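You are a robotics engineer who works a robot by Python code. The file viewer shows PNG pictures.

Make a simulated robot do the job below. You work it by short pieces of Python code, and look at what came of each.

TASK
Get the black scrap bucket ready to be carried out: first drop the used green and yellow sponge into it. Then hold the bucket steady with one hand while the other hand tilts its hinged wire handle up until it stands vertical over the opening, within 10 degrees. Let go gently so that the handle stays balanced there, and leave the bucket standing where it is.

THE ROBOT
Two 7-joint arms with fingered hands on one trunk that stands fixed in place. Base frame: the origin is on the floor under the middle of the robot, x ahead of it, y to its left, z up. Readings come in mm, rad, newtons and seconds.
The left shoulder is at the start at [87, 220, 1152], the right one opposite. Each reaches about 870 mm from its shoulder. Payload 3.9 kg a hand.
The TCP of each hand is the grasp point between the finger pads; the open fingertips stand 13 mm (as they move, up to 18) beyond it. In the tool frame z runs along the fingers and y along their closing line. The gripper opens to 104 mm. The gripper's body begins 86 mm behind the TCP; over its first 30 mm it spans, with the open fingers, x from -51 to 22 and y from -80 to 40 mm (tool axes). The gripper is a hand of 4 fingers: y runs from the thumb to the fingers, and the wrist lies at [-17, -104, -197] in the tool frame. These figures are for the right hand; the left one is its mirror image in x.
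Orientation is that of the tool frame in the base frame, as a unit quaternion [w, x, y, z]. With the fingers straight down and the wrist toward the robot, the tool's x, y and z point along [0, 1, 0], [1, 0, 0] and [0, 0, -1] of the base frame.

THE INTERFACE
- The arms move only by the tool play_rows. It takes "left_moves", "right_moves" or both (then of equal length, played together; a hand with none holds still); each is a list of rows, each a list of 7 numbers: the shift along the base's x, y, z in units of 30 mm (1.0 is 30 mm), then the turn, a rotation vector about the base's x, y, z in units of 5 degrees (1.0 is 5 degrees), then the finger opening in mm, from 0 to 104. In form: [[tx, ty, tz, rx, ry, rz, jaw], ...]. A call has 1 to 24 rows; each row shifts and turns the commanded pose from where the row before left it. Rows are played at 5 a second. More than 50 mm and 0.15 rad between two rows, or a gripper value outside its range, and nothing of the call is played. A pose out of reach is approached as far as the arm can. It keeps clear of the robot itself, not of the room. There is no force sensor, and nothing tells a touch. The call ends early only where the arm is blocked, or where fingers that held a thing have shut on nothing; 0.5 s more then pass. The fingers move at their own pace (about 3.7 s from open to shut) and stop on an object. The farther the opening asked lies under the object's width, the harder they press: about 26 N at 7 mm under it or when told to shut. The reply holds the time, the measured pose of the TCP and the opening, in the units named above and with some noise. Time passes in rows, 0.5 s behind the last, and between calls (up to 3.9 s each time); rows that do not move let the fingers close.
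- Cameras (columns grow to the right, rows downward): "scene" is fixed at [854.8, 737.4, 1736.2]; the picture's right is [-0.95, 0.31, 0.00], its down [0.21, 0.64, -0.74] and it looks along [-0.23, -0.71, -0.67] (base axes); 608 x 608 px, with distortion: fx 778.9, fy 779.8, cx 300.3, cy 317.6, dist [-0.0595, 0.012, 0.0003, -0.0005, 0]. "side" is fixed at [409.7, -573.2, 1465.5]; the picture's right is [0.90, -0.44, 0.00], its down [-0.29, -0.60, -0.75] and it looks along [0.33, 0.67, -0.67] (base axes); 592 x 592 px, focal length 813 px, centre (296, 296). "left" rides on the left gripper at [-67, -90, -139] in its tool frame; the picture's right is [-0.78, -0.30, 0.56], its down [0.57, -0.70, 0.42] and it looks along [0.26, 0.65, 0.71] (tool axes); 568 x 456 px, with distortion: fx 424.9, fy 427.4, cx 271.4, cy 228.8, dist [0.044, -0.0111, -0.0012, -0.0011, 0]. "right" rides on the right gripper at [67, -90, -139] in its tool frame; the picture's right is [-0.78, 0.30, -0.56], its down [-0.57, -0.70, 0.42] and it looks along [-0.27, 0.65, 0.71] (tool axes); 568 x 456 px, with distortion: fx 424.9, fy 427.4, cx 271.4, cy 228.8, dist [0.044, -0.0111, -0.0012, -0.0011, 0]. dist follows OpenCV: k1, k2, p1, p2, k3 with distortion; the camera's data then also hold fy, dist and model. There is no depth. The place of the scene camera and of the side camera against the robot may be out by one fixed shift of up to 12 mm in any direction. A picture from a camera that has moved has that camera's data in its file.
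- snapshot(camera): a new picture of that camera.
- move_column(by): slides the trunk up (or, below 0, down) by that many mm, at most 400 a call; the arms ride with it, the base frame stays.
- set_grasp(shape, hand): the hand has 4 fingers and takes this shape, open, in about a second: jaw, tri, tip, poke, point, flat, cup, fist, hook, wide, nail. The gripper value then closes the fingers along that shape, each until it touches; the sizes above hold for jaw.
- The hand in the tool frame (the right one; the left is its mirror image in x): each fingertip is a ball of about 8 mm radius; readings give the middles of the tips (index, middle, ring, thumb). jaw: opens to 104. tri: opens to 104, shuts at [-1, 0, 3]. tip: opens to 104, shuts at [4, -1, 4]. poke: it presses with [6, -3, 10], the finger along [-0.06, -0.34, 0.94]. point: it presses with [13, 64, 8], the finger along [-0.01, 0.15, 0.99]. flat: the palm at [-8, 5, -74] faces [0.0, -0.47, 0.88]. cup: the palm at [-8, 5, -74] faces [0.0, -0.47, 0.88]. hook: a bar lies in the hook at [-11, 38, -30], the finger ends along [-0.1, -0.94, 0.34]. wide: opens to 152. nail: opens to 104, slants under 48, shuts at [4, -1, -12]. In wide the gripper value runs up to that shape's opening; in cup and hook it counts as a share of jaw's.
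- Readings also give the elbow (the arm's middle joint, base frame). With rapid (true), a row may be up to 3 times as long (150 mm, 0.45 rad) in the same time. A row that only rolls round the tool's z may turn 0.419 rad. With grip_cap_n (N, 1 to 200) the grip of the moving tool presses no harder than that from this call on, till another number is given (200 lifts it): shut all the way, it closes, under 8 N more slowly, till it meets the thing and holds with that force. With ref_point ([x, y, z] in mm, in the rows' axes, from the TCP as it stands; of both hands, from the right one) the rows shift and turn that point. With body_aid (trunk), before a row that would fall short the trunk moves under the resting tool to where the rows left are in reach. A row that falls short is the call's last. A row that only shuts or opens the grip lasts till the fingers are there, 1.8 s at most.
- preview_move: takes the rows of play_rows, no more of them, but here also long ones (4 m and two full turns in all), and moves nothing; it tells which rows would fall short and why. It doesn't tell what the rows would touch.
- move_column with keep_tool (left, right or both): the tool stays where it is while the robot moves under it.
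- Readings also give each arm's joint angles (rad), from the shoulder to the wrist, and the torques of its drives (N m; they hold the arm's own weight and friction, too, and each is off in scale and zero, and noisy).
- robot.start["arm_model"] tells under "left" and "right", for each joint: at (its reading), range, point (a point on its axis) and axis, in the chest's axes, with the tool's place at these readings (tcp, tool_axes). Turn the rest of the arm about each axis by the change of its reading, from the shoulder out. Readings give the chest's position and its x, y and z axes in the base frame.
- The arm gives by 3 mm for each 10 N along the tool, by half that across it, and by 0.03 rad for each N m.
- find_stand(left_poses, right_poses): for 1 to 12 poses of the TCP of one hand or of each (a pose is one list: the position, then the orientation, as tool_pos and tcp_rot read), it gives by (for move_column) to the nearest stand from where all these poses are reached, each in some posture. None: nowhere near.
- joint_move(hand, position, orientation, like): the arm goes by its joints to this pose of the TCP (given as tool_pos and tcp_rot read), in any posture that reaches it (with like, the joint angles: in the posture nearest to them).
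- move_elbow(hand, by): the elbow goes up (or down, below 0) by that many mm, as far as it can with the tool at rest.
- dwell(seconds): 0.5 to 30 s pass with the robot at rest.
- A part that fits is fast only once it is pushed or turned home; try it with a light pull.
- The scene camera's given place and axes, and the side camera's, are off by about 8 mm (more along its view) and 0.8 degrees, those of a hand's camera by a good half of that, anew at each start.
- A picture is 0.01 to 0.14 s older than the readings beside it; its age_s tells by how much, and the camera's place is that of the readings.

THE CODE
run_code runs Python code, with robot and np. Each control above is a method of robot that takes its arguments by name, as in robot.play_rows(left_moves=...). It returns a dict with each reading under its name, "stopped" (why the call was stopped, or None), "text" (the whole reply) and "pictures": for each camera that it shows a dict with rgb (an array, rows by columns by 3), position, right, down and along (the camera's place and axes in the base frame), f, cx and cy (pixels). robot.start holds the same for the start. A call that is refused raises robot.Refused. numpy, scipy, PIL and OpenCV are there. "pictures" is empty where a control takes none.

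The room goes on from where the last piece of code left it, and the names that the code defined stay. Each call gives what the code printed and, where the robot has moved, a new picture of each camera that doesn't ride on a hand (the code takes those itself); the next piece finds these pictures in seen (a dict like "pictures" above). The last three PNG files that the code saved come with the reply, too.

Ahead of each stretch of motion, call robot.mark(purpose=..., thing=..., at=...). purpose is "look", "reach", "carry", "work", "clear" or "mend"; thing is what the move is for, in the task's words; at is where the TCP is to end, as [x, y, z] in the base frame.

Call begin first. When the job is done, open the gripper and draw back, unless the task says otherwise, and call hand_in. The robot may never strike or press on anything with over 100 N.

Request:
begin()

```text
The code runs in /workdir/runs/start0.
t: 0.0
left_tool_pos: [569.7, 231.5, 1162.7]
left_tcp_rot: [0.0, 0.707, 0.707, 0.001]
left_grip_width: 104.0
left_shape: jaw
left_fingertips: [[-12.1, 58.7, 3.2], [10.6, 59.8, 4.2], [34.8, 59.7, -0.5], [-0.4, -60.6, 0.1]]
left_joint angles: [0.962, 0.841, -0.178, 2.002, 0.922, -2.011, 0.726]
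left_joint torques: [15.1, 8.63, 7.94, 2.53, -1.0, 0.26, 0.16]
left_elbow: [308.6, 393.6, 1080.5]
right_tool_pos: [555.3, -277.3, 1163.9]
right_tcp_rot: [-0.001, 0.707, 0.707, 0.0]
right_grip_width: 103.4
right_shape: jaw
right_fingertips: [[11.9, 59.6, 3.5], [-10.6, 60.9, 4.2], [-35.1, 59.1, 0.1], [0.0, -60.3, 2.0]]
right_joint angles: [0.923, 1.333, -0.288, 2.063, 1.307, -1.677, 0.799]
right_joint torques: [12.99, 7.83, 7.13, 0.29, -1.38, 0.64, 0.15]
right_elbow: [225.6, -475.9, 1158.1]
trunk travel left (down, up): [-597.0, 343.0]
chest position: [0.2, -1.3, 1142.4]
chest axes: [[1.0, -0.0002, -0.0002], [0.0002, 1.0, 0.0], [0.0002, 0.0, 1.0]]
at 0 s; pictures: scene, side
```

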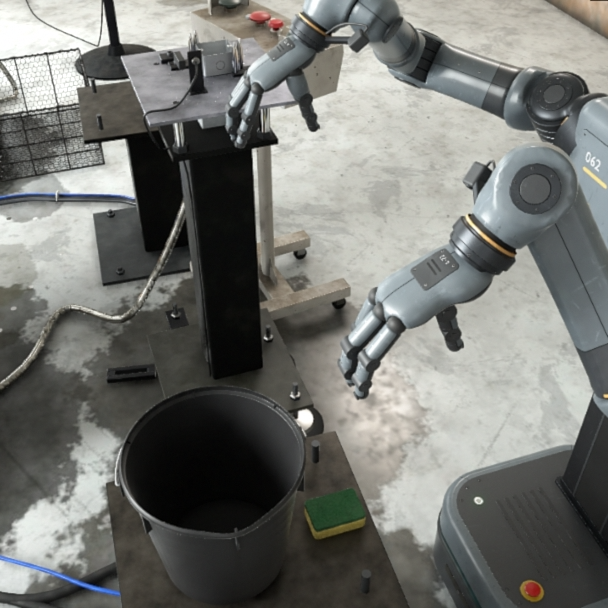

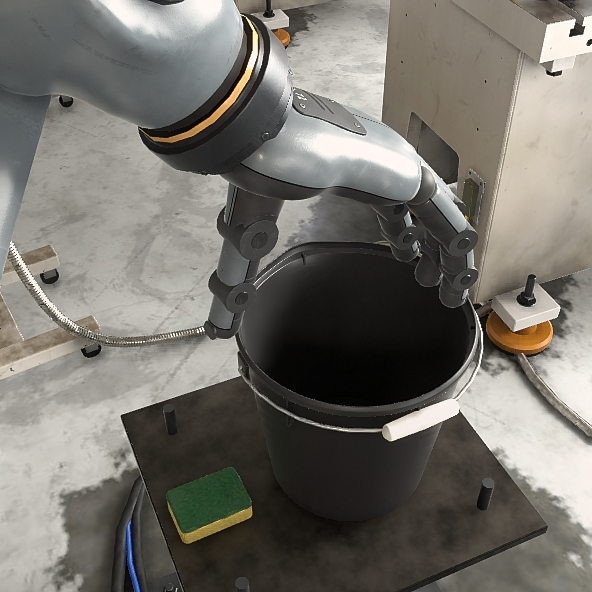

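```python
from PIL import Image
import cv2
S=robot.start
print(S.keys())
print(S['arm_model'])
P={}
for c in ['scene','side','left','right']:
    r=robot.snapshot(camera=c)
    p=r['pictures'][c]
    P[c]=p
    print(c,{k:v for k,v in p.items() if k!='rgb'})
def save(p,name,box=None,s=2,gamma=1):
    im=p['rgb']
    if gamma!=1: im=(255*(im/255.)**gamma).astype(np.uint8)
    im=Image.fromarray(im.astype(np.uint8))
    if box: im=im.crop(box)
    im=im.resize((int(im.width*s),int(im.height*s)),Image.BICUBIC)
    im.save(name)
save(P['left'],'l.png',s=1.6,gamma=.7);save(P['right'],'r.png',s=1.6,gamma=.7)
save(P['side'],'s.png',(200,220,520,540),s=4,gamma=.6)
```

```text
dict_keys(['stopped', 'text', 't', 'left_tool_pos', 'left_tcp_rot', 'left_grip_width', 'left_shape', 'left_fingertips', 'left_joint angles', 'left_joint torques', 'left_elbow', 'right_tool_pos', 'right_tcp_rot', 'right_grip_width', 'right_shape', 'right_fingertips', 'right_joint angles', 'right_joint torques', 'right_elbow', 'trunk travel left (down, up)', 'chest position', 'chest axes', 'pictures', 'arm_model'])
{'left': {'at': [0.9622, 0.84142, -0.1775, 2.00137, 0.92101, -2.0101, 0.72518], 'range': [[-1.15192, 2.96706], [-0.40143, 2.56563], [-2.56563, 2.56563], [0.03491, 2.51327], [-2.86234, 2.86234], [-2.00713, 2.00713], [-3.00197, 3.00197]], 'point': [[69.8, 153.6, 0.1], [86.6, 220.5, 8.5], [147.6, 275.7, -18.9], [309.0, 393.8, -62.6], [367.1, 341.0, 18.8], [465.8, 248.0, 216.5], [498.9, 248.0, 172.5]], 'axis': [[0.0001, -0.9553, -0.2955], [0.5715, -0.2424, 0.7839], [-0.7032, -0.6371, 0.3156], [0.3154, -0.6774, -0.6646], [-0.2855, 0.6001, -0.7472], [-0.5297, -0.7486, -0.3988], [-0.6014, 0.0, 0.7989]], 'slides': [False, False, False, False, False, False, False], 'tcp': [570.2, 231.2, 19.9], 'tool_axes':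 [[-0.0003, 1.0, -0.0001], [1.0, 0.0003, -0.0005], [-0.0005, -0.0001, -1.0]]}, 'right': {'at': [0.92293, 1.33343, -0.28746, 2.06263, 1.3076, -1.67779, 0.80023], 'range': [[-1.15192, 2.96706], [-0.40143, 2.56563], [-2.56563, 2.56563], [0.03491, 2.51327], [-2.86234, 2.86234], [-2.00713, 2.00713], [-3.00197, 3.00197]], 'point': [[69.8, -153.5, 0.1], [86.2, -220.6, 7.9], [121.6, -299.7, 4.3], [227.2, -474.8, 12.3], [302.1, -416.3, 73.6], [450.6, -293.8, 216.5], [483.7, -293.8, 172.6]], 'axis': [[-0.0001, -0.9553, 0.2955], [-0.6034, -0.2356, -0.7618], [0.4081, -0.912, -0.0411], [-0.4859, -0.2551, 0.836], [0.4885, 0.7138, 0.5018], [0.5734, -0.6961, 0.4321], [0.6018, 0.0, -0.7986]], 'slides': [False, False, False, False, False, False, False], 'tcp': [555.0, -277.0, 20.0], 'tool_axes': [[-0.0005, 1.0, -0.0004], [1.0, 0.0005, 0.0], [0.0, -0.0004, -1.0]]}}
scene {'position': array([ 854.8,  737.4, 1736.2]), 'right': array([-0.951 ,  0.3091,  0.    ]), 'down': array([ 0.2068,  0.6363, -0.7432]), 'along': array([-0.2297, -0.7068, -0.6691]), 'f': 778.9, 'cx': 300.3, 'cy': 317.6, 'fy': 779.8, 'dist': array([-0.0595,  0.012 ,  0.0003, -0.0005,  0.    ]), 'model': 'radial', 'age_s': 0.036}
side {'position': array([ 409.7, -573.2, 1465.5]), 'right': array([ 0.8982, -0.4397,  0.    ]), 'down': array([-0.2925, -0.5976, -0.7465]), 'along': array([ 0.3282,  0.6705, -0.6654]), 'f': 813.3, 'cx': 296.0, 'cy': 296.0, 'age_s': 0.032}
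left {'position': array([ 480.9,  163. , 1303.3]), 'right': array([-0.2956, -0.7762, -0.5569]), 'down': array([-0.7013,  0.5722, -0.4252]), 'along': array([ 0.6487,  0.2648, -0.7135]), 'f': 424.9, 'cx': 271.4, 'cy': 228.8, 'fy': 427.4, 'dist': array([ 0.044 , -0.0111, -0.0012, -0.0011,  0.    ]), 'model': 'radial', 'age_s': 0.034}
right {'position': array([ 464.5, -209.6, 1302.1]), 'right': array([ 0.2966, -0.7756,  0.5573]), 'down': array([-0.7012, -0.573 , -0.4244]), 'along': array([ 0.6484, -0.2649, -0.7136]), 'f': 424.9, 'cx': 271.4, 'cy': 228.8, 'fy': 427.4, 'dist': array([ 0.044 , -0.0111, -0.0012, -0.0011,  0.    ]), 'model': 'radial', 'age_s': 0.032}
at 0 s; pictures: l.png, r.png, s.png
```

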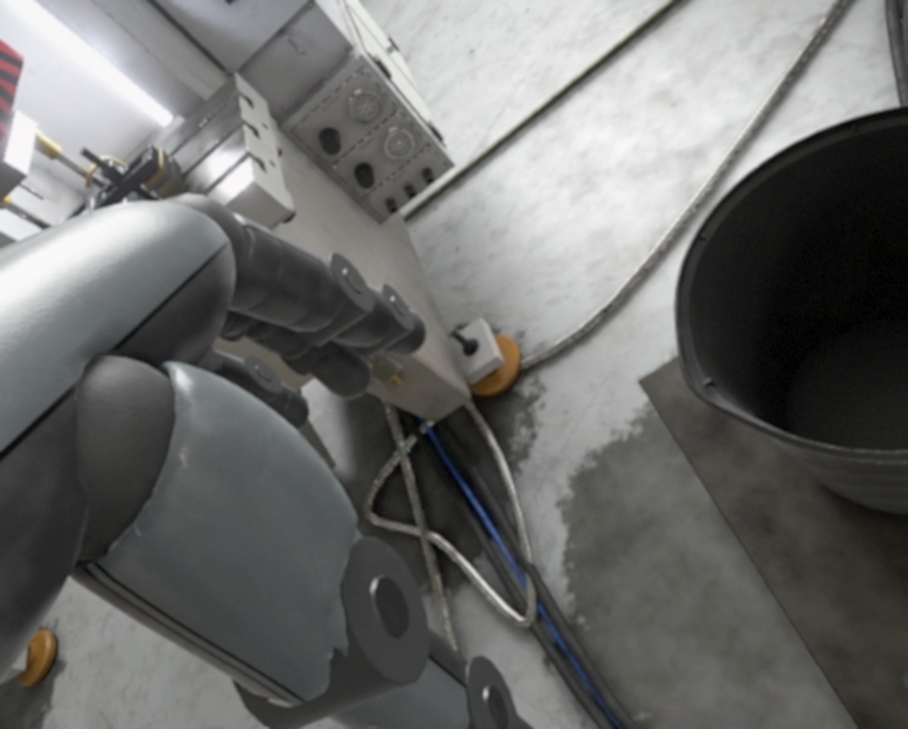

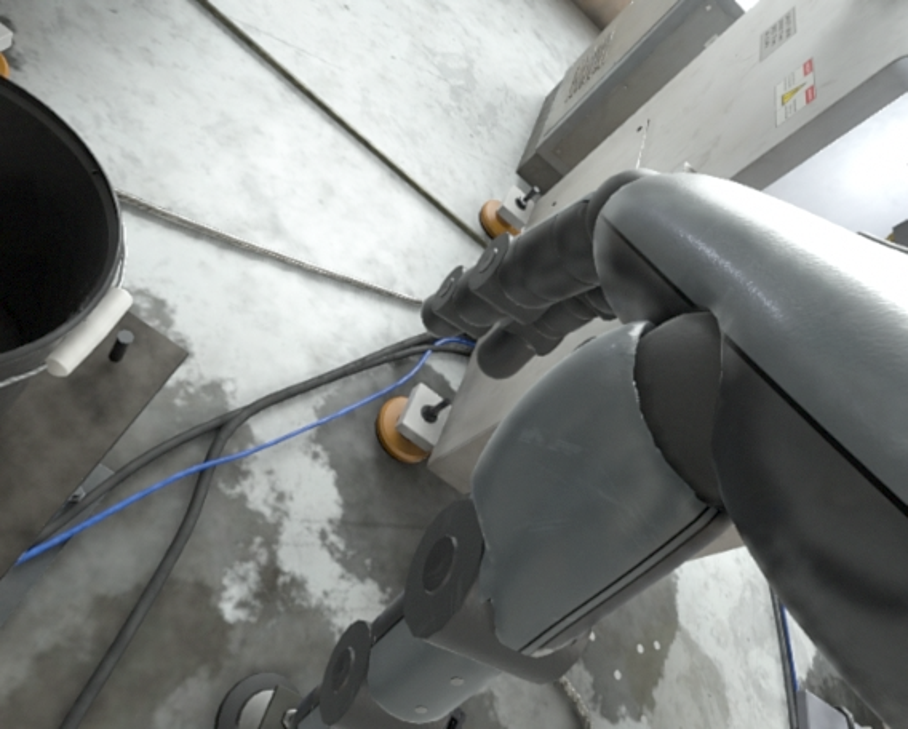

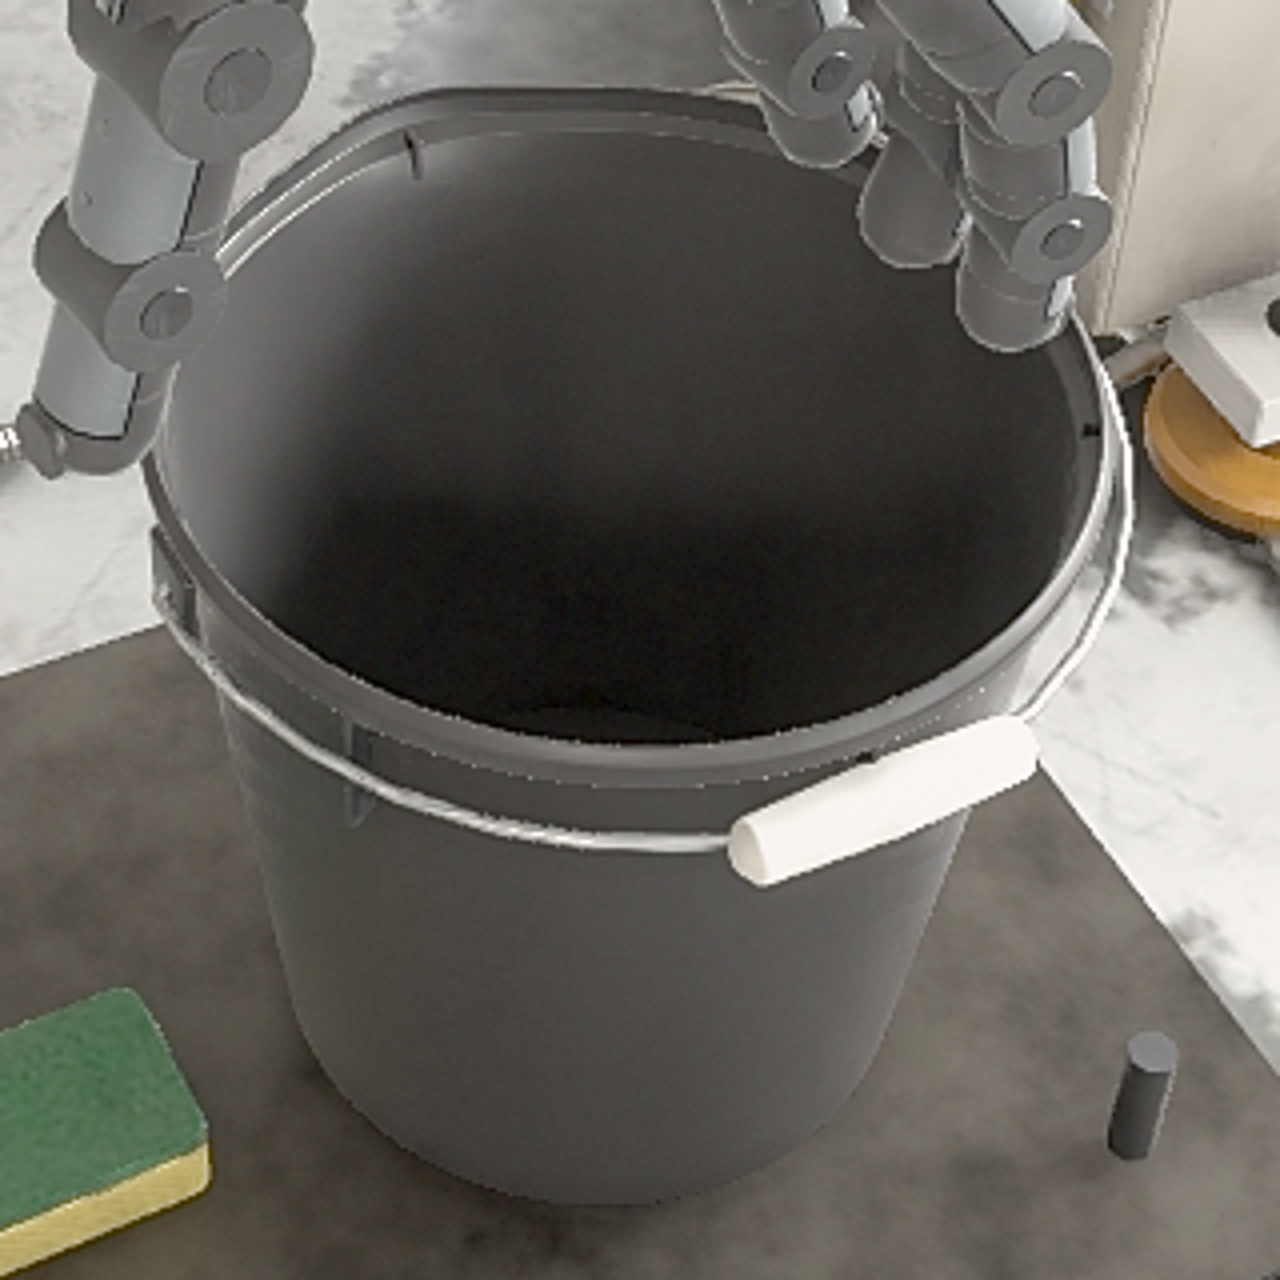

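```python
def avg(c,n=6):
    ps=[robot.snapshot(camera=c)['pictures'][c] for _ in range(n)]
    p=dict(ps[-1]); p['rgb']=np.mean([q['rgb'].astype(float) for q in ps],0)
    for k in ['position','right','down','along']: p[k]=np.mean([q[k] for q in ps],0)
    return p
for c in P: P[c]=avg(c)
save(P['scene'],'a.png',(90,370,340,608),s=5,gamma=.55)
save(P['scene'],'b.png',(280,400,420,608),s=6,gamma=.7)
save(P['side'],'c.png',(110,390,310,592),s=6,gamma=.7)
```

```text
at 0 s; pictures: a.png, b.png, c.png
```

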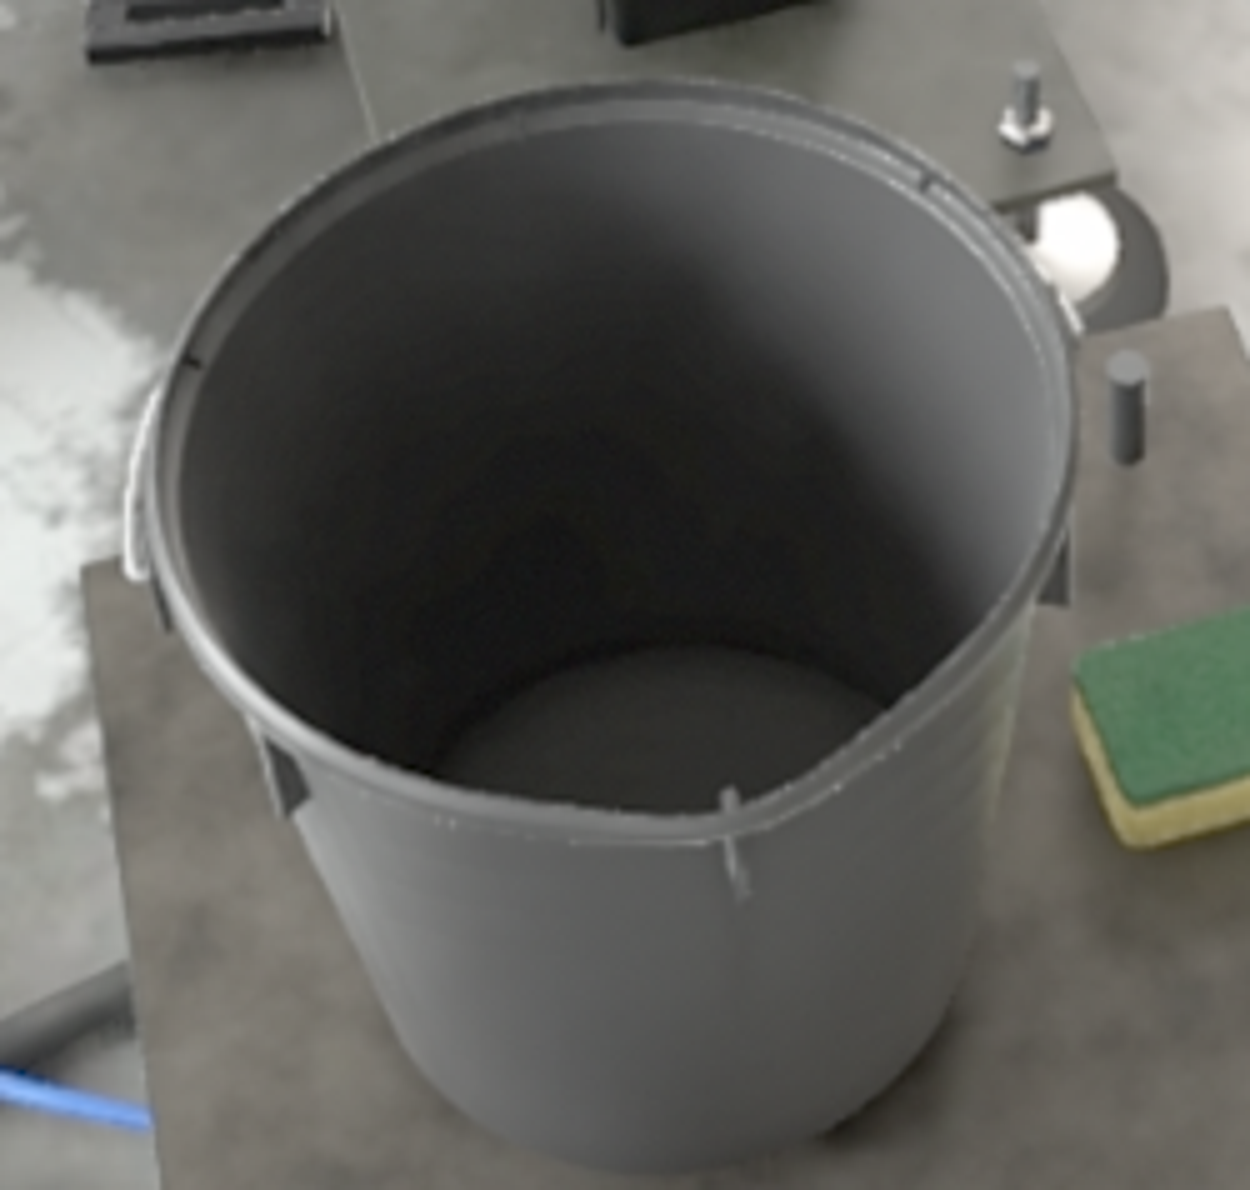

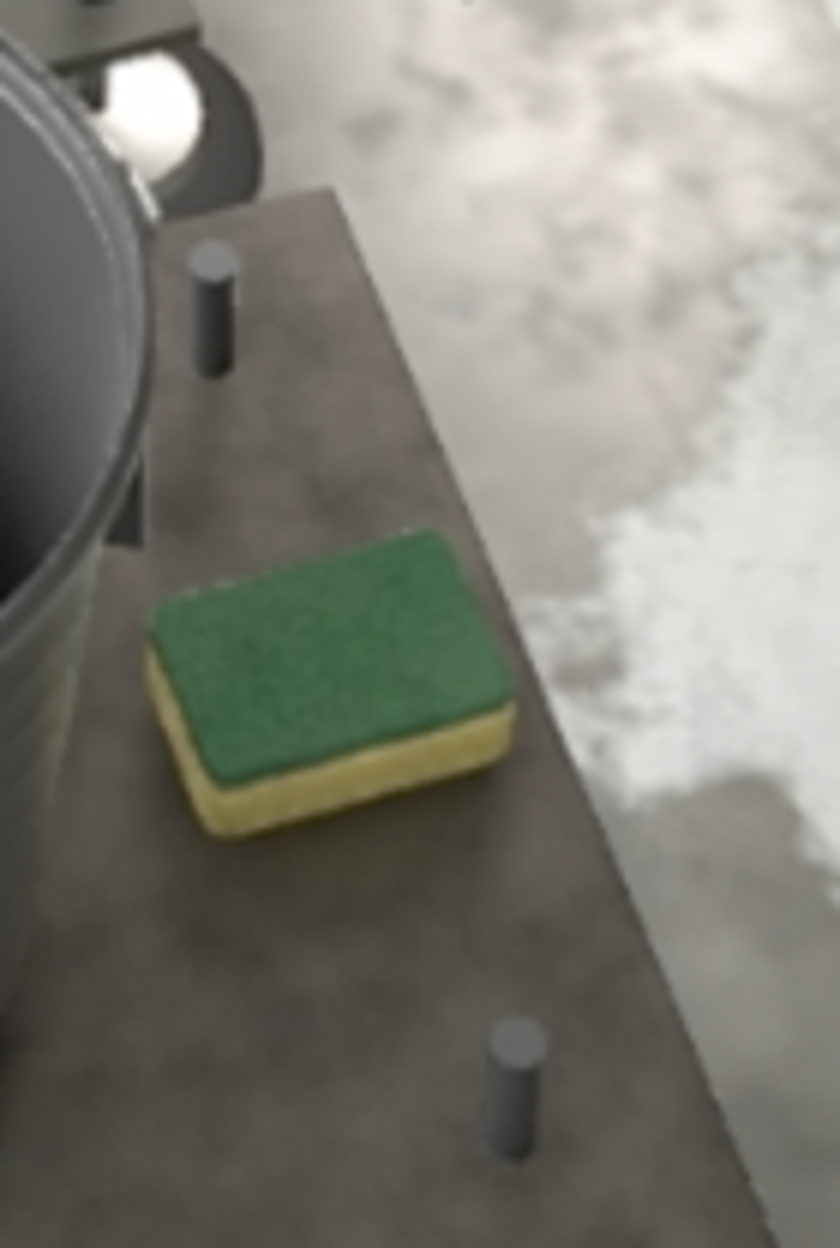

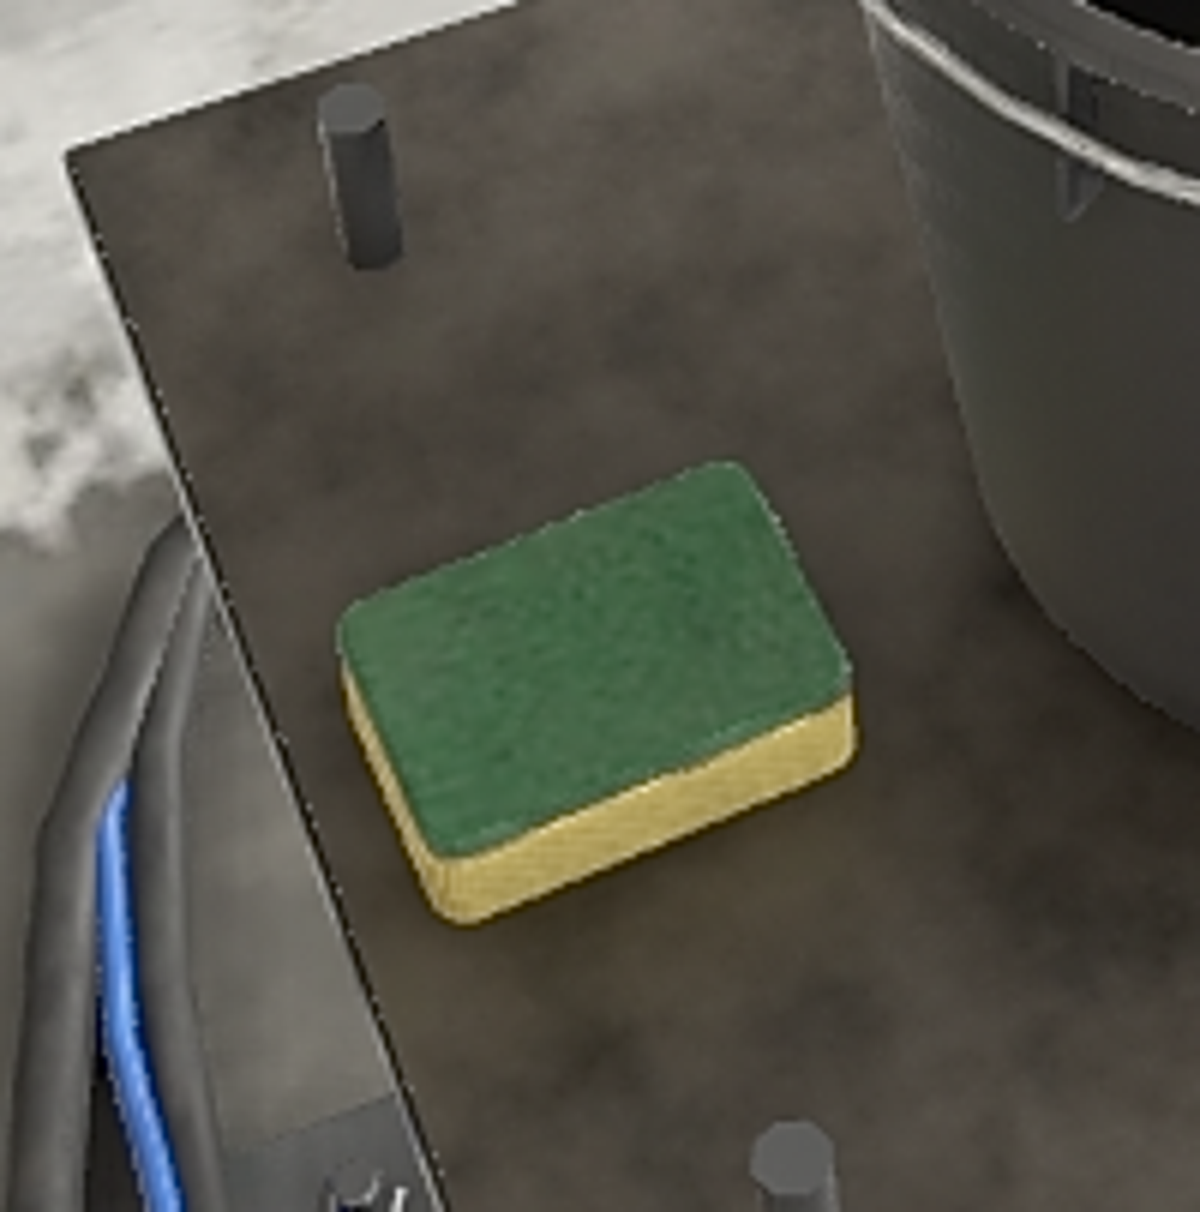

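```python
from scipy.spatial.transform import Rotation as Rot
from scipy.optimize import least_squares
np.set_printoptions(precision=2,suppress=True,linewidth=150)
def KD(p):
    K=np.array([[p['f'],0,p['cx']],[0,p.get('fy',p['f']),p['cy']],[0,0,1.]])
    return K,np.array(p.get('dist',np.zeros(5)),float)
def RC(p): return np.array([p['right'],p['down'],p['along']],float)
def ray(p,uv):
    K,D=KD(p)
    n=cv2.undistortPoints(np.array([[uv]],float),K,D)[0,0]
    d=RC(p).T@np.array([n[0],n[1],1]); return np.array(p['position'],float),d/np.linalg.norm(d)
def proj(p,X):
    X=np.atleast_2d(np.array(X,float)); K,D=KD(p)
    Xc=(X-p['position'])@RC(p).T
    return cv2.projectPoints(Xc,np.zeros(3),np.zeros(3),K,D)[0][:,0]
def tri(*obs):
    A=np.zeros((3,3));b=np.zeros(3);rs=[ray(p,uv) for p,uv in obs]
    for o,d in rs:
        M=np.eye(3)-np.outer(d,d);A+=M;b+=M@o
    X=np.linalg.solve(A,b)
    return X,np.array([np.linalg.norm(np.cross(X-o,d)) for o,d in rs])
def onz(p,uv,z):
    o,d=ray(p,uv);return o+d*(z-o[2])/d[2]
a=lambda u,v:(90+u/5,370+v/5)
b=lambda u,v:(280+u/6,400+v/6)
c_=lambda u,v:(110+u/6,390+v/6)
s_=lambda u,v:(200+u/4,220+v/4)
sc,sd=P['scene'],P['side']
pairs={'stud -x -y':(b(212,260),c_(792,1157)),'stud -x +y':(b(518,1040),c_(352,108)),
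'sp +x-y':(b(143,603),c_(862,682)),'sp -x-y':(b(437,522),c_(440,868)),'sp -x+y':(b(522,698),c_(328,612)),'sp +x+y':(b(220,793),c_(735,450)),
'notch+x':(a(190,362),s_(1092,431)),'spout rib':(a(730,790),s_(410,135))}
for k,(u,v) in pairs.items(): print(k,*tri((sc,u),(sd,v)))
def Rq(q): return Rot.from_quat([q[1],q[2],q[3],q[0]]).as_matrix()
def tips(r,h): return np.array(r[h+'_tool_pos'])+np.array(r[h+'_fingertips'])@Rq(r[h+'_tcp_rot']).T
for h in ['left','right']:
    print(h,tips(S,h)); print(proj(sc,tips(S,h)),proj(sd,tips(S,h)), proj(P[h],tips(S,h)))
save(P['right'],'a.png',(0,20,160,300),s=5,gamma=.55)
save(P['left'],'b.png',(380,40,568,340),s=4,gamma=.5)
save(P['side'],'c.png',(200,220,560,560),s=4,gamma=.6)
```

```text
stud -x -y [ 555.18 -119.6   608.73] [7.56 7.56]
stud -x +y [565.17 158.09 614.31] [8.34 8.34]
sp +x-y [612.03 -18.75 592.55] [9.02 9.02]
sp -x-y [519.01 -19.72 589.74] [7.98 7.98]
sp -x+y [518.52  46.82 592.67] [8.07 8.07]
sp +x+y [611.24  48.14 591.82] [9.07 9.07]
notch+x [879.8  -55.4  814.59] [8.97 8.97]
spout rib [762.22 145.71 821.61] [7.73 7.73]
left [[ 628.4   219.4  1159.57]
 [ 629.51  242.11 1158.6 ]
 [ 629.4   266.3  1163.33]
 [ 509.1   231.1  1162.51]]
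[[353.74 368.14]
 [360.68 384.35]
 [369.92 398.11]
 [463.22 348.59]] [[142.7  -15.75]
 [136.84 -22.61]
 [128.88 -35.12]
 [ 18.03  -2.13]] [[256.77 208.63]
 [223.69 233.78]
 [183.5  256.52]
 [325.36 478.7 ]]
right [[ 614.9  -265.4  1160.33]
 [ 616.19 -287.89 1159.6 ]
 [ 614.4  -312.4  1163.67]
 [ 495.   -277.3  1161.99]]
[[245.01 141.98]
 [240.34 135.45]
 [237.26 125.35]
 [318.97 125.18]] [[379.52 268.44]
 [401.52 291.53]
 [423.05 313.61]
 [194.43 343.07]] [[289.07 202.12]
 [322.03 226.8 ]
 [361.06 252.83]
 [219.61 470.12]]
at 0 s; pictures: a.png, b.png, c.png
```

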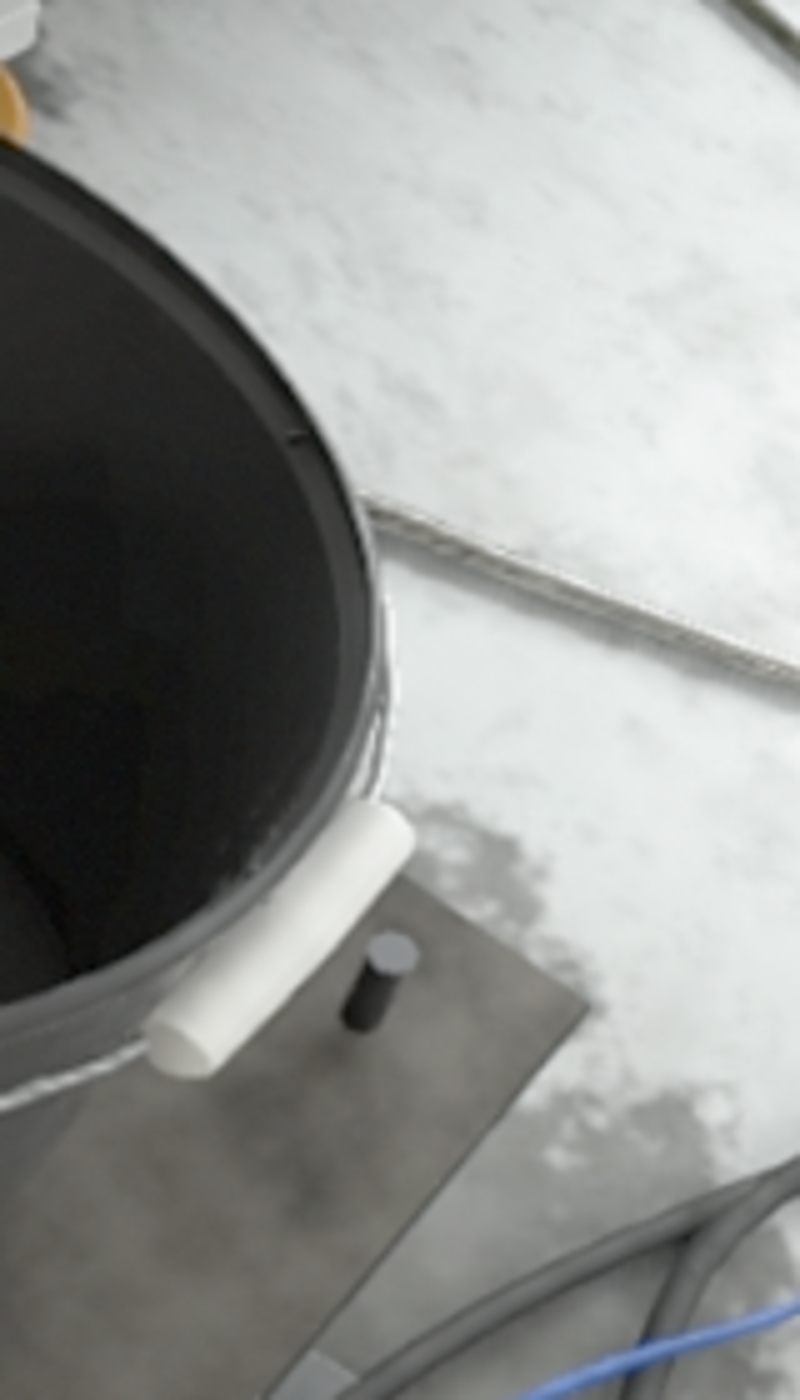

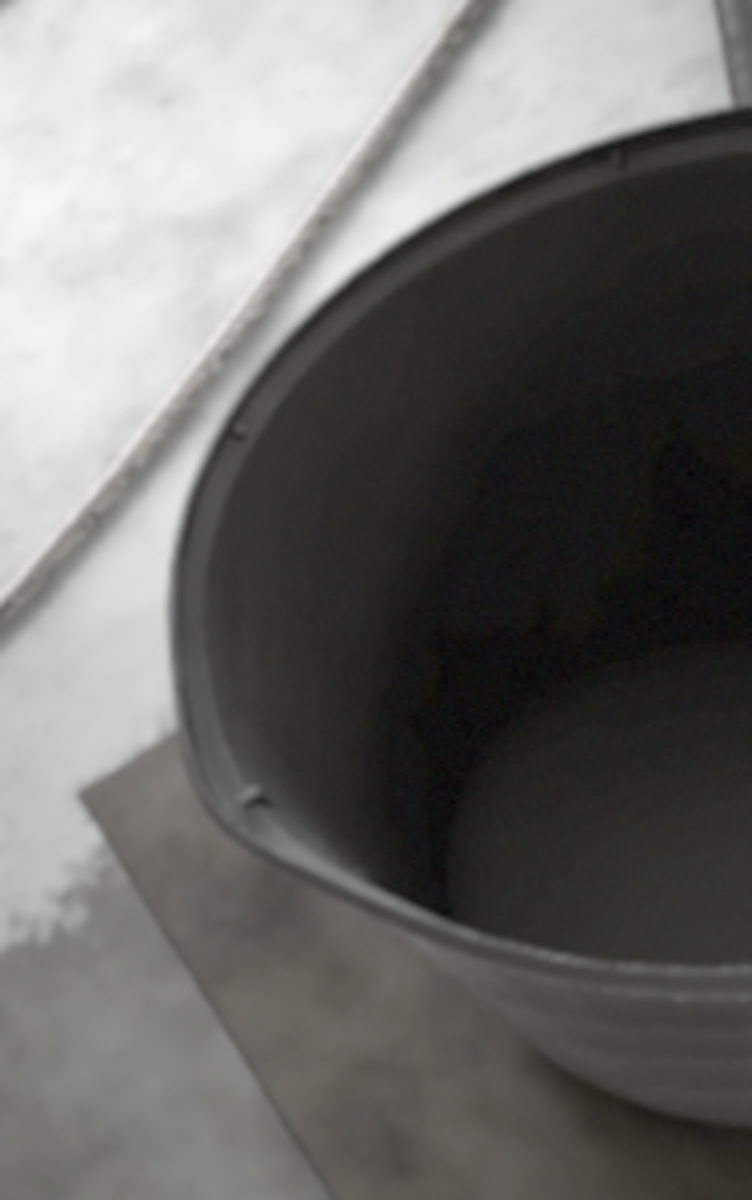

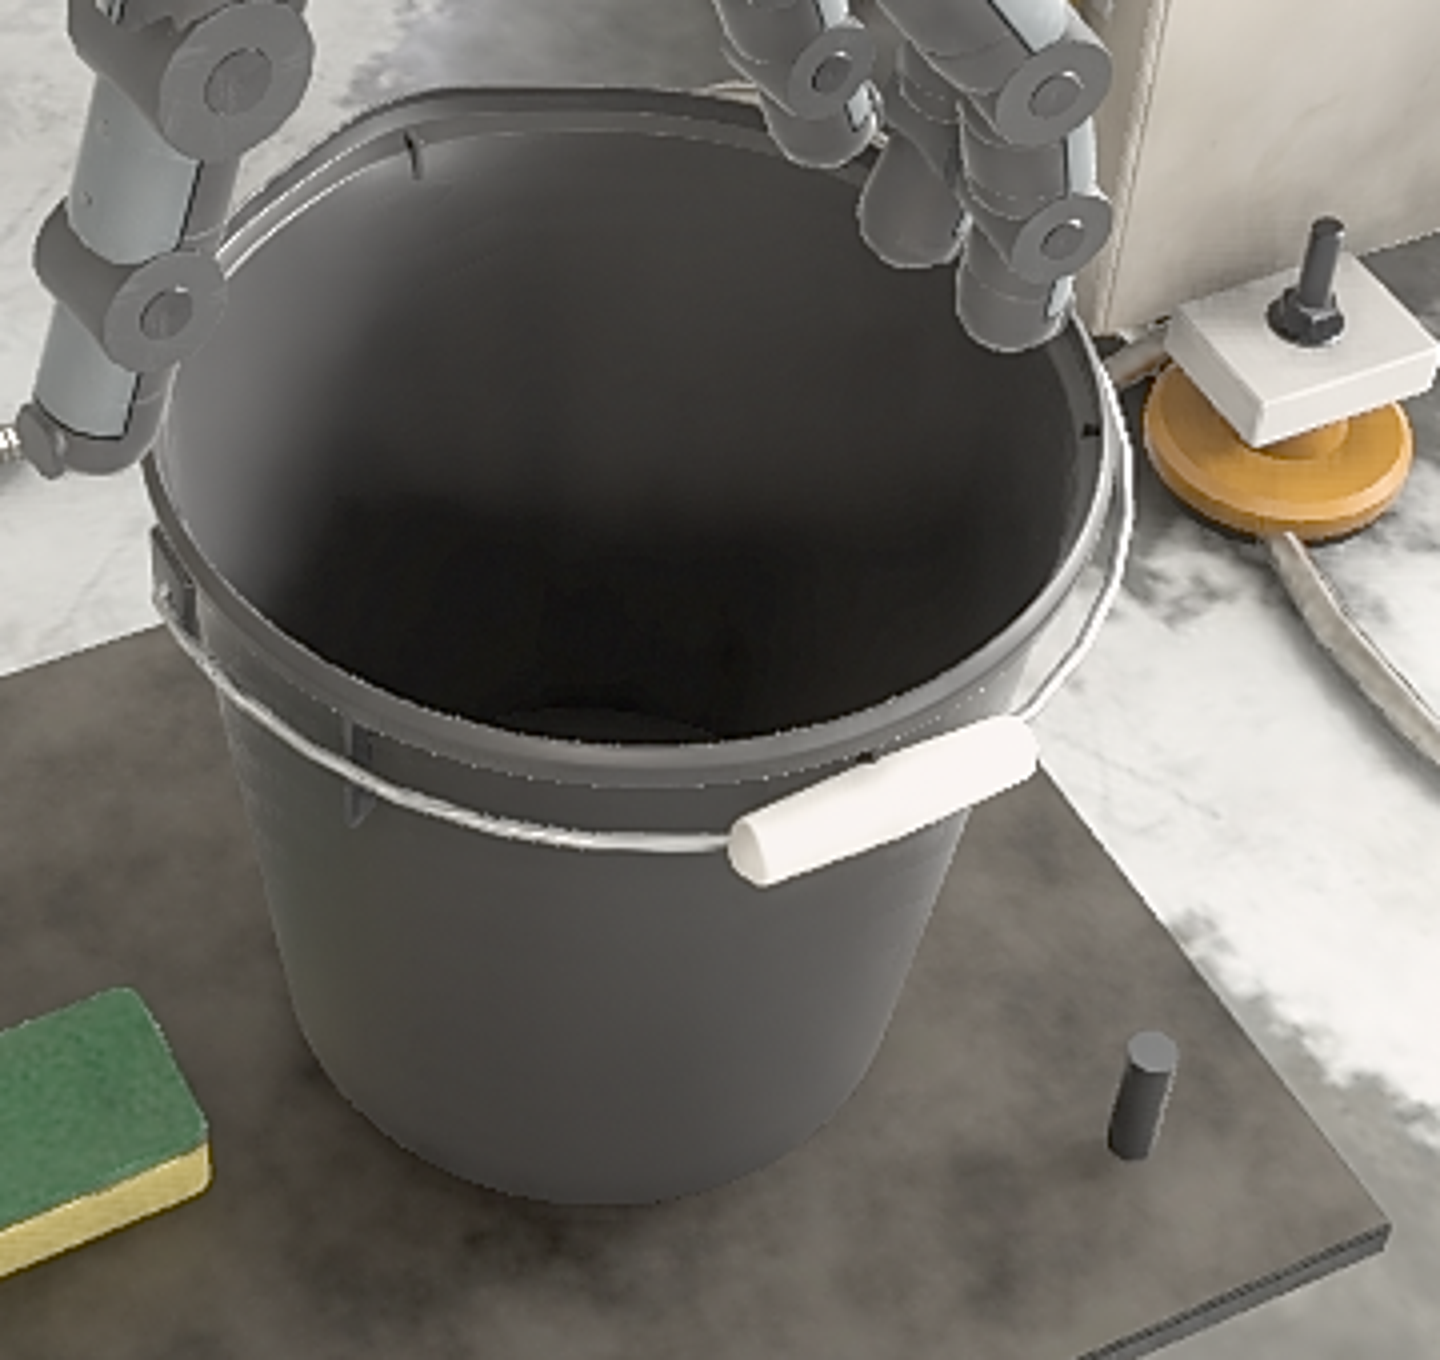

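```python
from PIL import ImageDraw
def crop(p,box,s,gamma=.6,pts=None,rad=None,lines=None):
    im=(255*(np.clip(p['rgb'],0,255)/255.)**gamma).astype(np.uint8)
    im=Image.fromarray(im).crop(box);im=im.resize((int(im.width*s),int(im.height*s)),Image.BICUBIC)
    d=ImageDraw.Draw(im)
    if pts is not None:
        for X,uv in zip(np.atleast_2d(pts),proj(p,pts)):
            u,v=(uv-np.array(box[:2]))*s
            r=3 if rad is None else rad*p['f']/((X-p['position'])@p['along'])*s
            d.ellipse([u-r,v-r,u+r,v+r],outline=(255,0,0))
    if lines is not None:
        for L in lines:
            uv=(proj(p,L)-np.array(box[:2]))*s
            d.line([tuple(x) for x in uv],fill=(0,255,0))
    return im
def mont(ims,name,n=2):
    w=max(i.width for i in ims);h=max(i.height for i in ims)
    M=Image.new('RGB',(w*n,h*((len(ims)+n-1)//n)))
    for k,i in enumerate(ims):M.paste(i,((k%n)*w,(k//n)*h))
    M.save(name)
TL,TR=tips(S,'left'),tips(S,'right')
mont([crop(sc,(320,330,400,410),8,pts=TL,rad=8),crop(sc,(420,290,500,370),8,pts=TL,rad=8),crop(sc,(200,90,280,170),8,pts=TR,rad=8),crop(sc,(280,80,360,160),8,pts=TR,rad=8)],'a.png')
mont([crop(sd,(360,220,490,350),5,pts=TR,rad=8),crop(sd,(160,260,290,390),5,pts=TR,rad=8),crop(P['left'],(155,155,285,285),5,pts=TL,rad=8),crop(P['right'],(255,150,385,280),5,pts=TR,rad=8)],'b.png')
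```

```text
at 0 s; pictures: a.png, b.png
```

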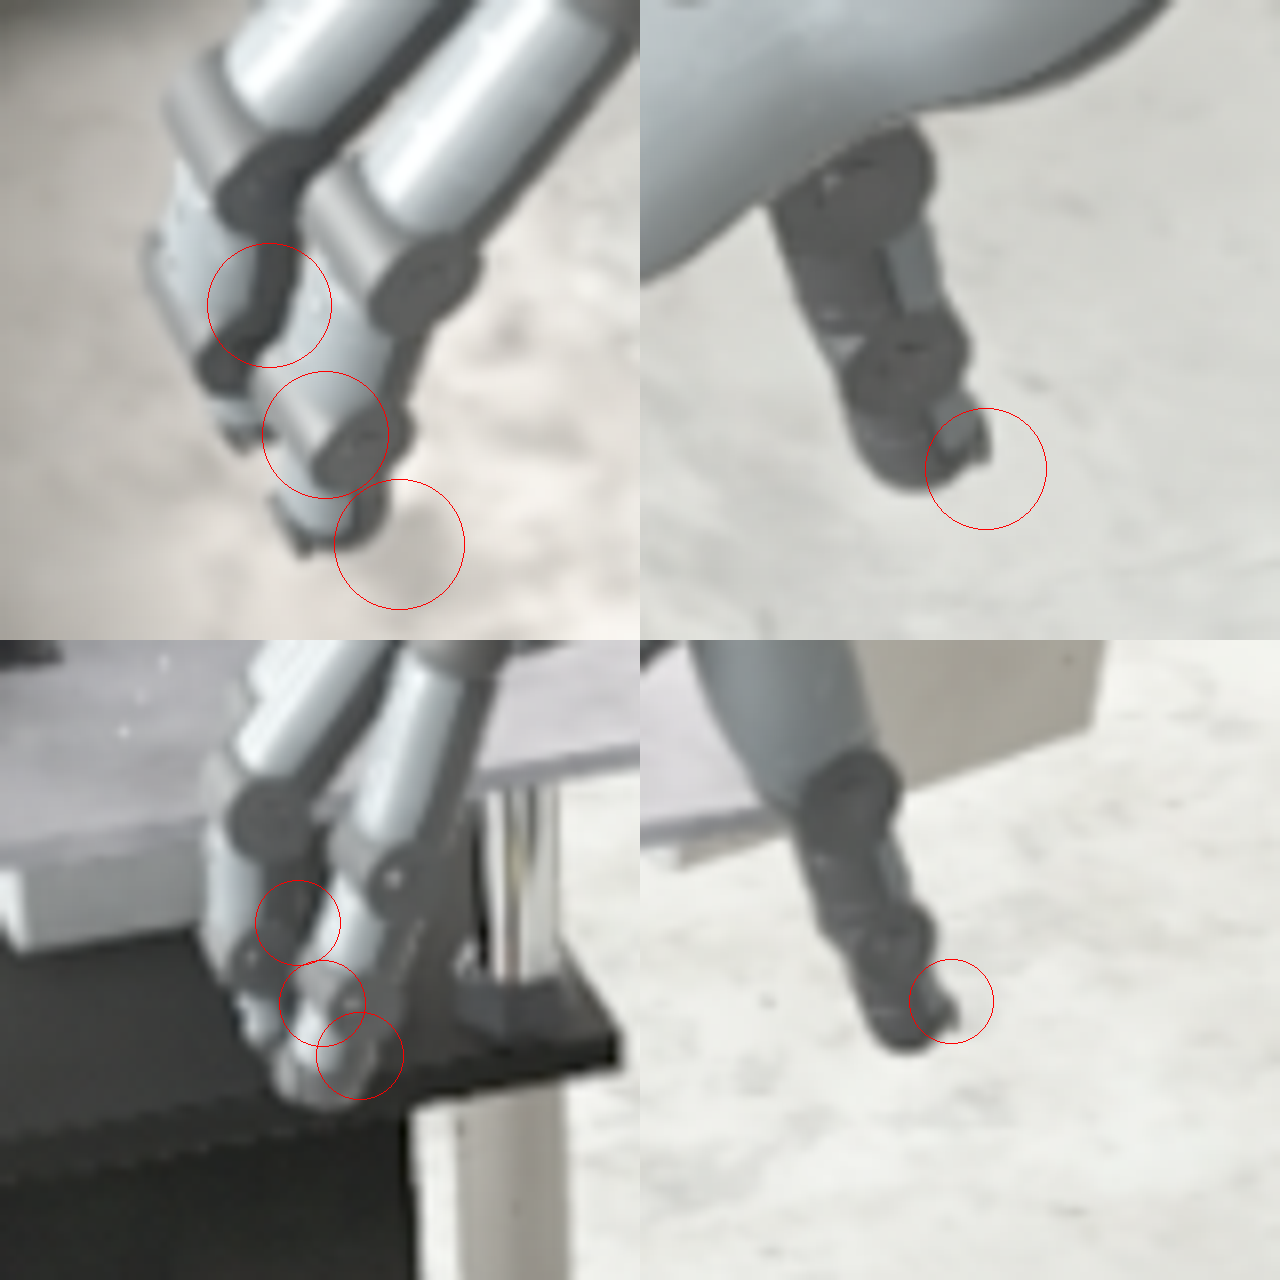

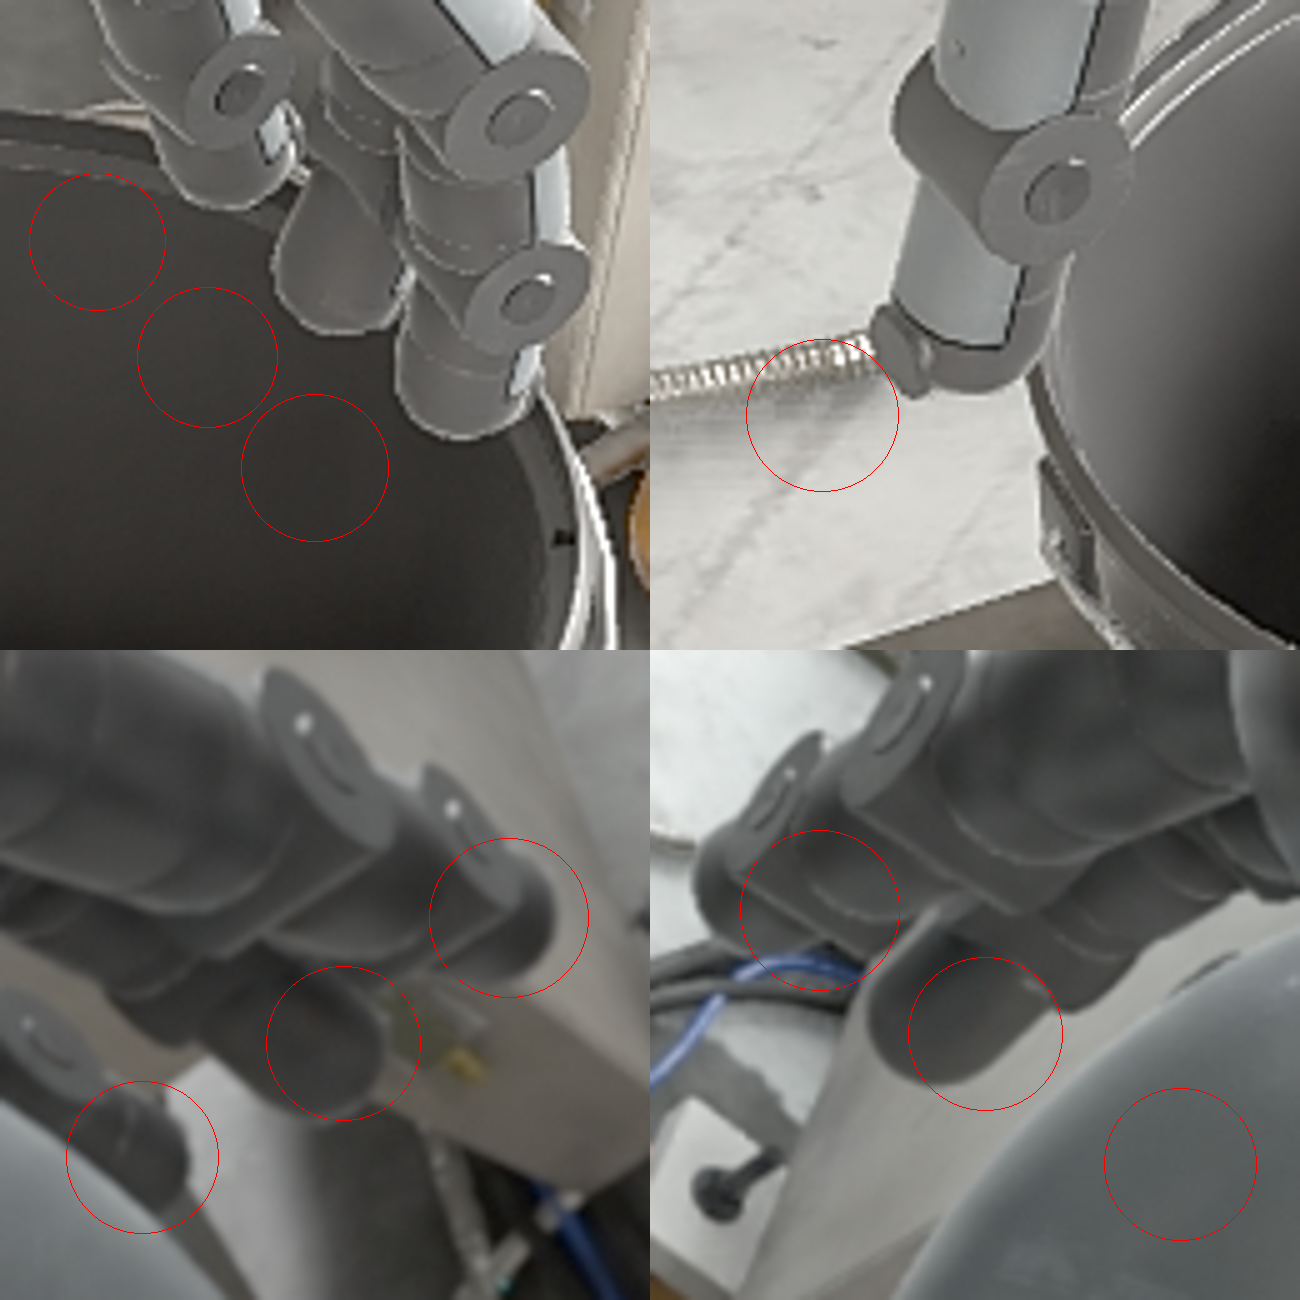

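```python
def o(u,v,s,x0,y0): return (x0+u/s,y0+v/s)
r_=lambda u,v:(u/5,20+v/5)
l_=lambda u,v:(380+u/4,40+v/4)
PIC={'scene':(P['scene'],'scene'),'side':(P['side'],'side'),'left':(P['left'],'left'),'right':(P['right'],'right')}
anch=[('scene',TL[2],o(330,495,8,320,330)),('scene',TL[3],o(275,435,8,420,290)),('scene',TR[3],o(265,375,8,280,80)),('scene',TR[0],o(325,428,8,200,90)),
('side',TR[0],o(222,145,5,360,220)),('side',TR[1],o(340,268,5,360,220)),('side',TR[2],o(463,372,5,360,220)),('side',TR[3],o(328,320,5,160,260)),
('left',TL[0],o(485,262,5,155,155)),('left',TL[1],o(315,390,5,155,155)),('left',TL[2],o(118,508,5,155,155)),
('right',TR[0],o(115,235,5,255,150)),('right',TR[1],o(290,365,5,255,150))]
ties={k:[('scene',u),('side',v)] for k,(u,v) in pairs.items()}
ties['notch+x']+=[('right',r_(297,436)),('left',l_(620,158))]
ties['spout rib']+=[('left',l_(250,795))]
ties['stud+x-y']=[('side',s_(1152,1052)),('right',r_(393,953))]
ties['corner+x-y']=[('side',s_(1390,1225)),('right',r_(592,1005)),('scene',a(82,568))]
ties['grip-x']=[('side',s_(745,852)),('right',r_(175,1050))]
ties['grip+x']=[('side',s_(1018,745)),('right',r_(383,826))]
ties['bolt']=[('side',s_(1328,224)),('left',(455/1.6,335/1.6))]
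CAMS=['scene','side','left','right']
def corr(p,x):
    R=RC(p); U,_,V=np.linalg.svd(R);R=U@V
    q=dict(p);q['position']=np.array(p['position'])+R.T@x[:3]
    R2=Rot.from_rotvec(np.radians(x[3:])).as_matrix()@R
    q['right'],q['down'],q['along']=R2;return q
def BA():
    names=list(ties)
    X0=np.concatenate([np.zeros(24)]+[tri(*[(PIC[c][0],uv) for c,uv in ties[n]])[0] for n in names])
    def res(x):
        C={k:corr(p,x[6*CAMS.index(c):6*CAMS.index(c)+6]) for k,(p,c) in PIC.items()}
        r=[x[:12]/np.tile([8,8,10,.55,.55,.55],2),x[12:24]/np.tile([3,3,4,.35,.35,.35],2)]
        for c,X,uv in anch:
            sig=np.hypot(.7,1.0*C[c]['f']/np.linalg.norm(X-C[c]['position']))
            r.append((proj(C[c],X)[0]-uv)/sig)
        for i,n in enumerate(names):
            for c,uv in ties[n]: r.append((proj(C[c],x[24+3*i:27+3*i])[0]-uv)/.8)
        return np.concatenate(r)
    s=least_squares(res,X0)
    cov=np.linalg.inv(s.jac.T@s.jac);sg=np.sqrt(np.diag(cov))
    print(s.x[:24].reshape(4,6),'cost',s.cost,'max',abs(s.fun).max())
    W={n:s.x[24+3*i:27+3*i] for i,n in enumerate(names)}
    for i,n in enumerate(names):print(n,W[n],sg[24+3*i:27+3*i])
    return {c:s.x[6*i:6*i+6] for i,c in enumerate(CAMS)},W
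CX,W=BA()
C={c:corr(P[c],CX[c]) for c in CAMS}
zt=W['corner+x-y'][2]
print('corners',onz(C['scene'],b(332,187),zt),onz(C['side'],c_(65,153),zt),onz(C['left'],l_(80,795),zt))
```

```text
[[  8.84  10.11 -10.98  -0.44   0.08  -0.25]
 [-12.03   6.22  -2.38   0.51   0.45  -0.24]
 [  2.8    0.49   3.13   0.     0.17  -0.23]
 [  4.67   1.34   0.05   0.23  -0.04  -0.15]] cost 11.96335336747842 max 1.5581257997651068
stud -x -y [ 538.81 -123.13  597.45] [2.15 2.3  4.2 ]
stud -x +y [548.86 157.75 599.06] [2.31 2.57 4.34]
sp +x-y [596.52 -21.31 579.23] [2.28 2.37 4.27]
sp -x-y [502.22 -22.4  577.02] [2.24 2.44 4.38]
sp -x+y [501.66  44.92 579.02] [2.28 2.51 4.39]
sp +x+y [595.65  46.35 577.55] [2.32 2.44 4.33]
notch+x [868.22 -56.74 802.82] [2.08 1.84 2.49]
spout rib [749.28 146.56 807.69] [1.87 1.66 2.74]
stud+x-y [ 869.84 -135.67  597.65] [3.98 2.92 6.36]
corner+x-y [ 928.14 -196.18  544.01] [3.18 2.53 4.63]
grip-x [ 707.47 -135.15  789.06] [2.24 2.23 3.94]
grip+x [ 792.56 -134.3   785.39] [2.64 2.22 3.92]
bolt [1527.83  500.12  196.79] [14.63  9.54 16.81]
corners [ 477.26 -181.22  544.01] [491.67 221.76 544.01] [942.77 202.06 544.01]
at 0 s; pictures: none, as the robot has not moved
```

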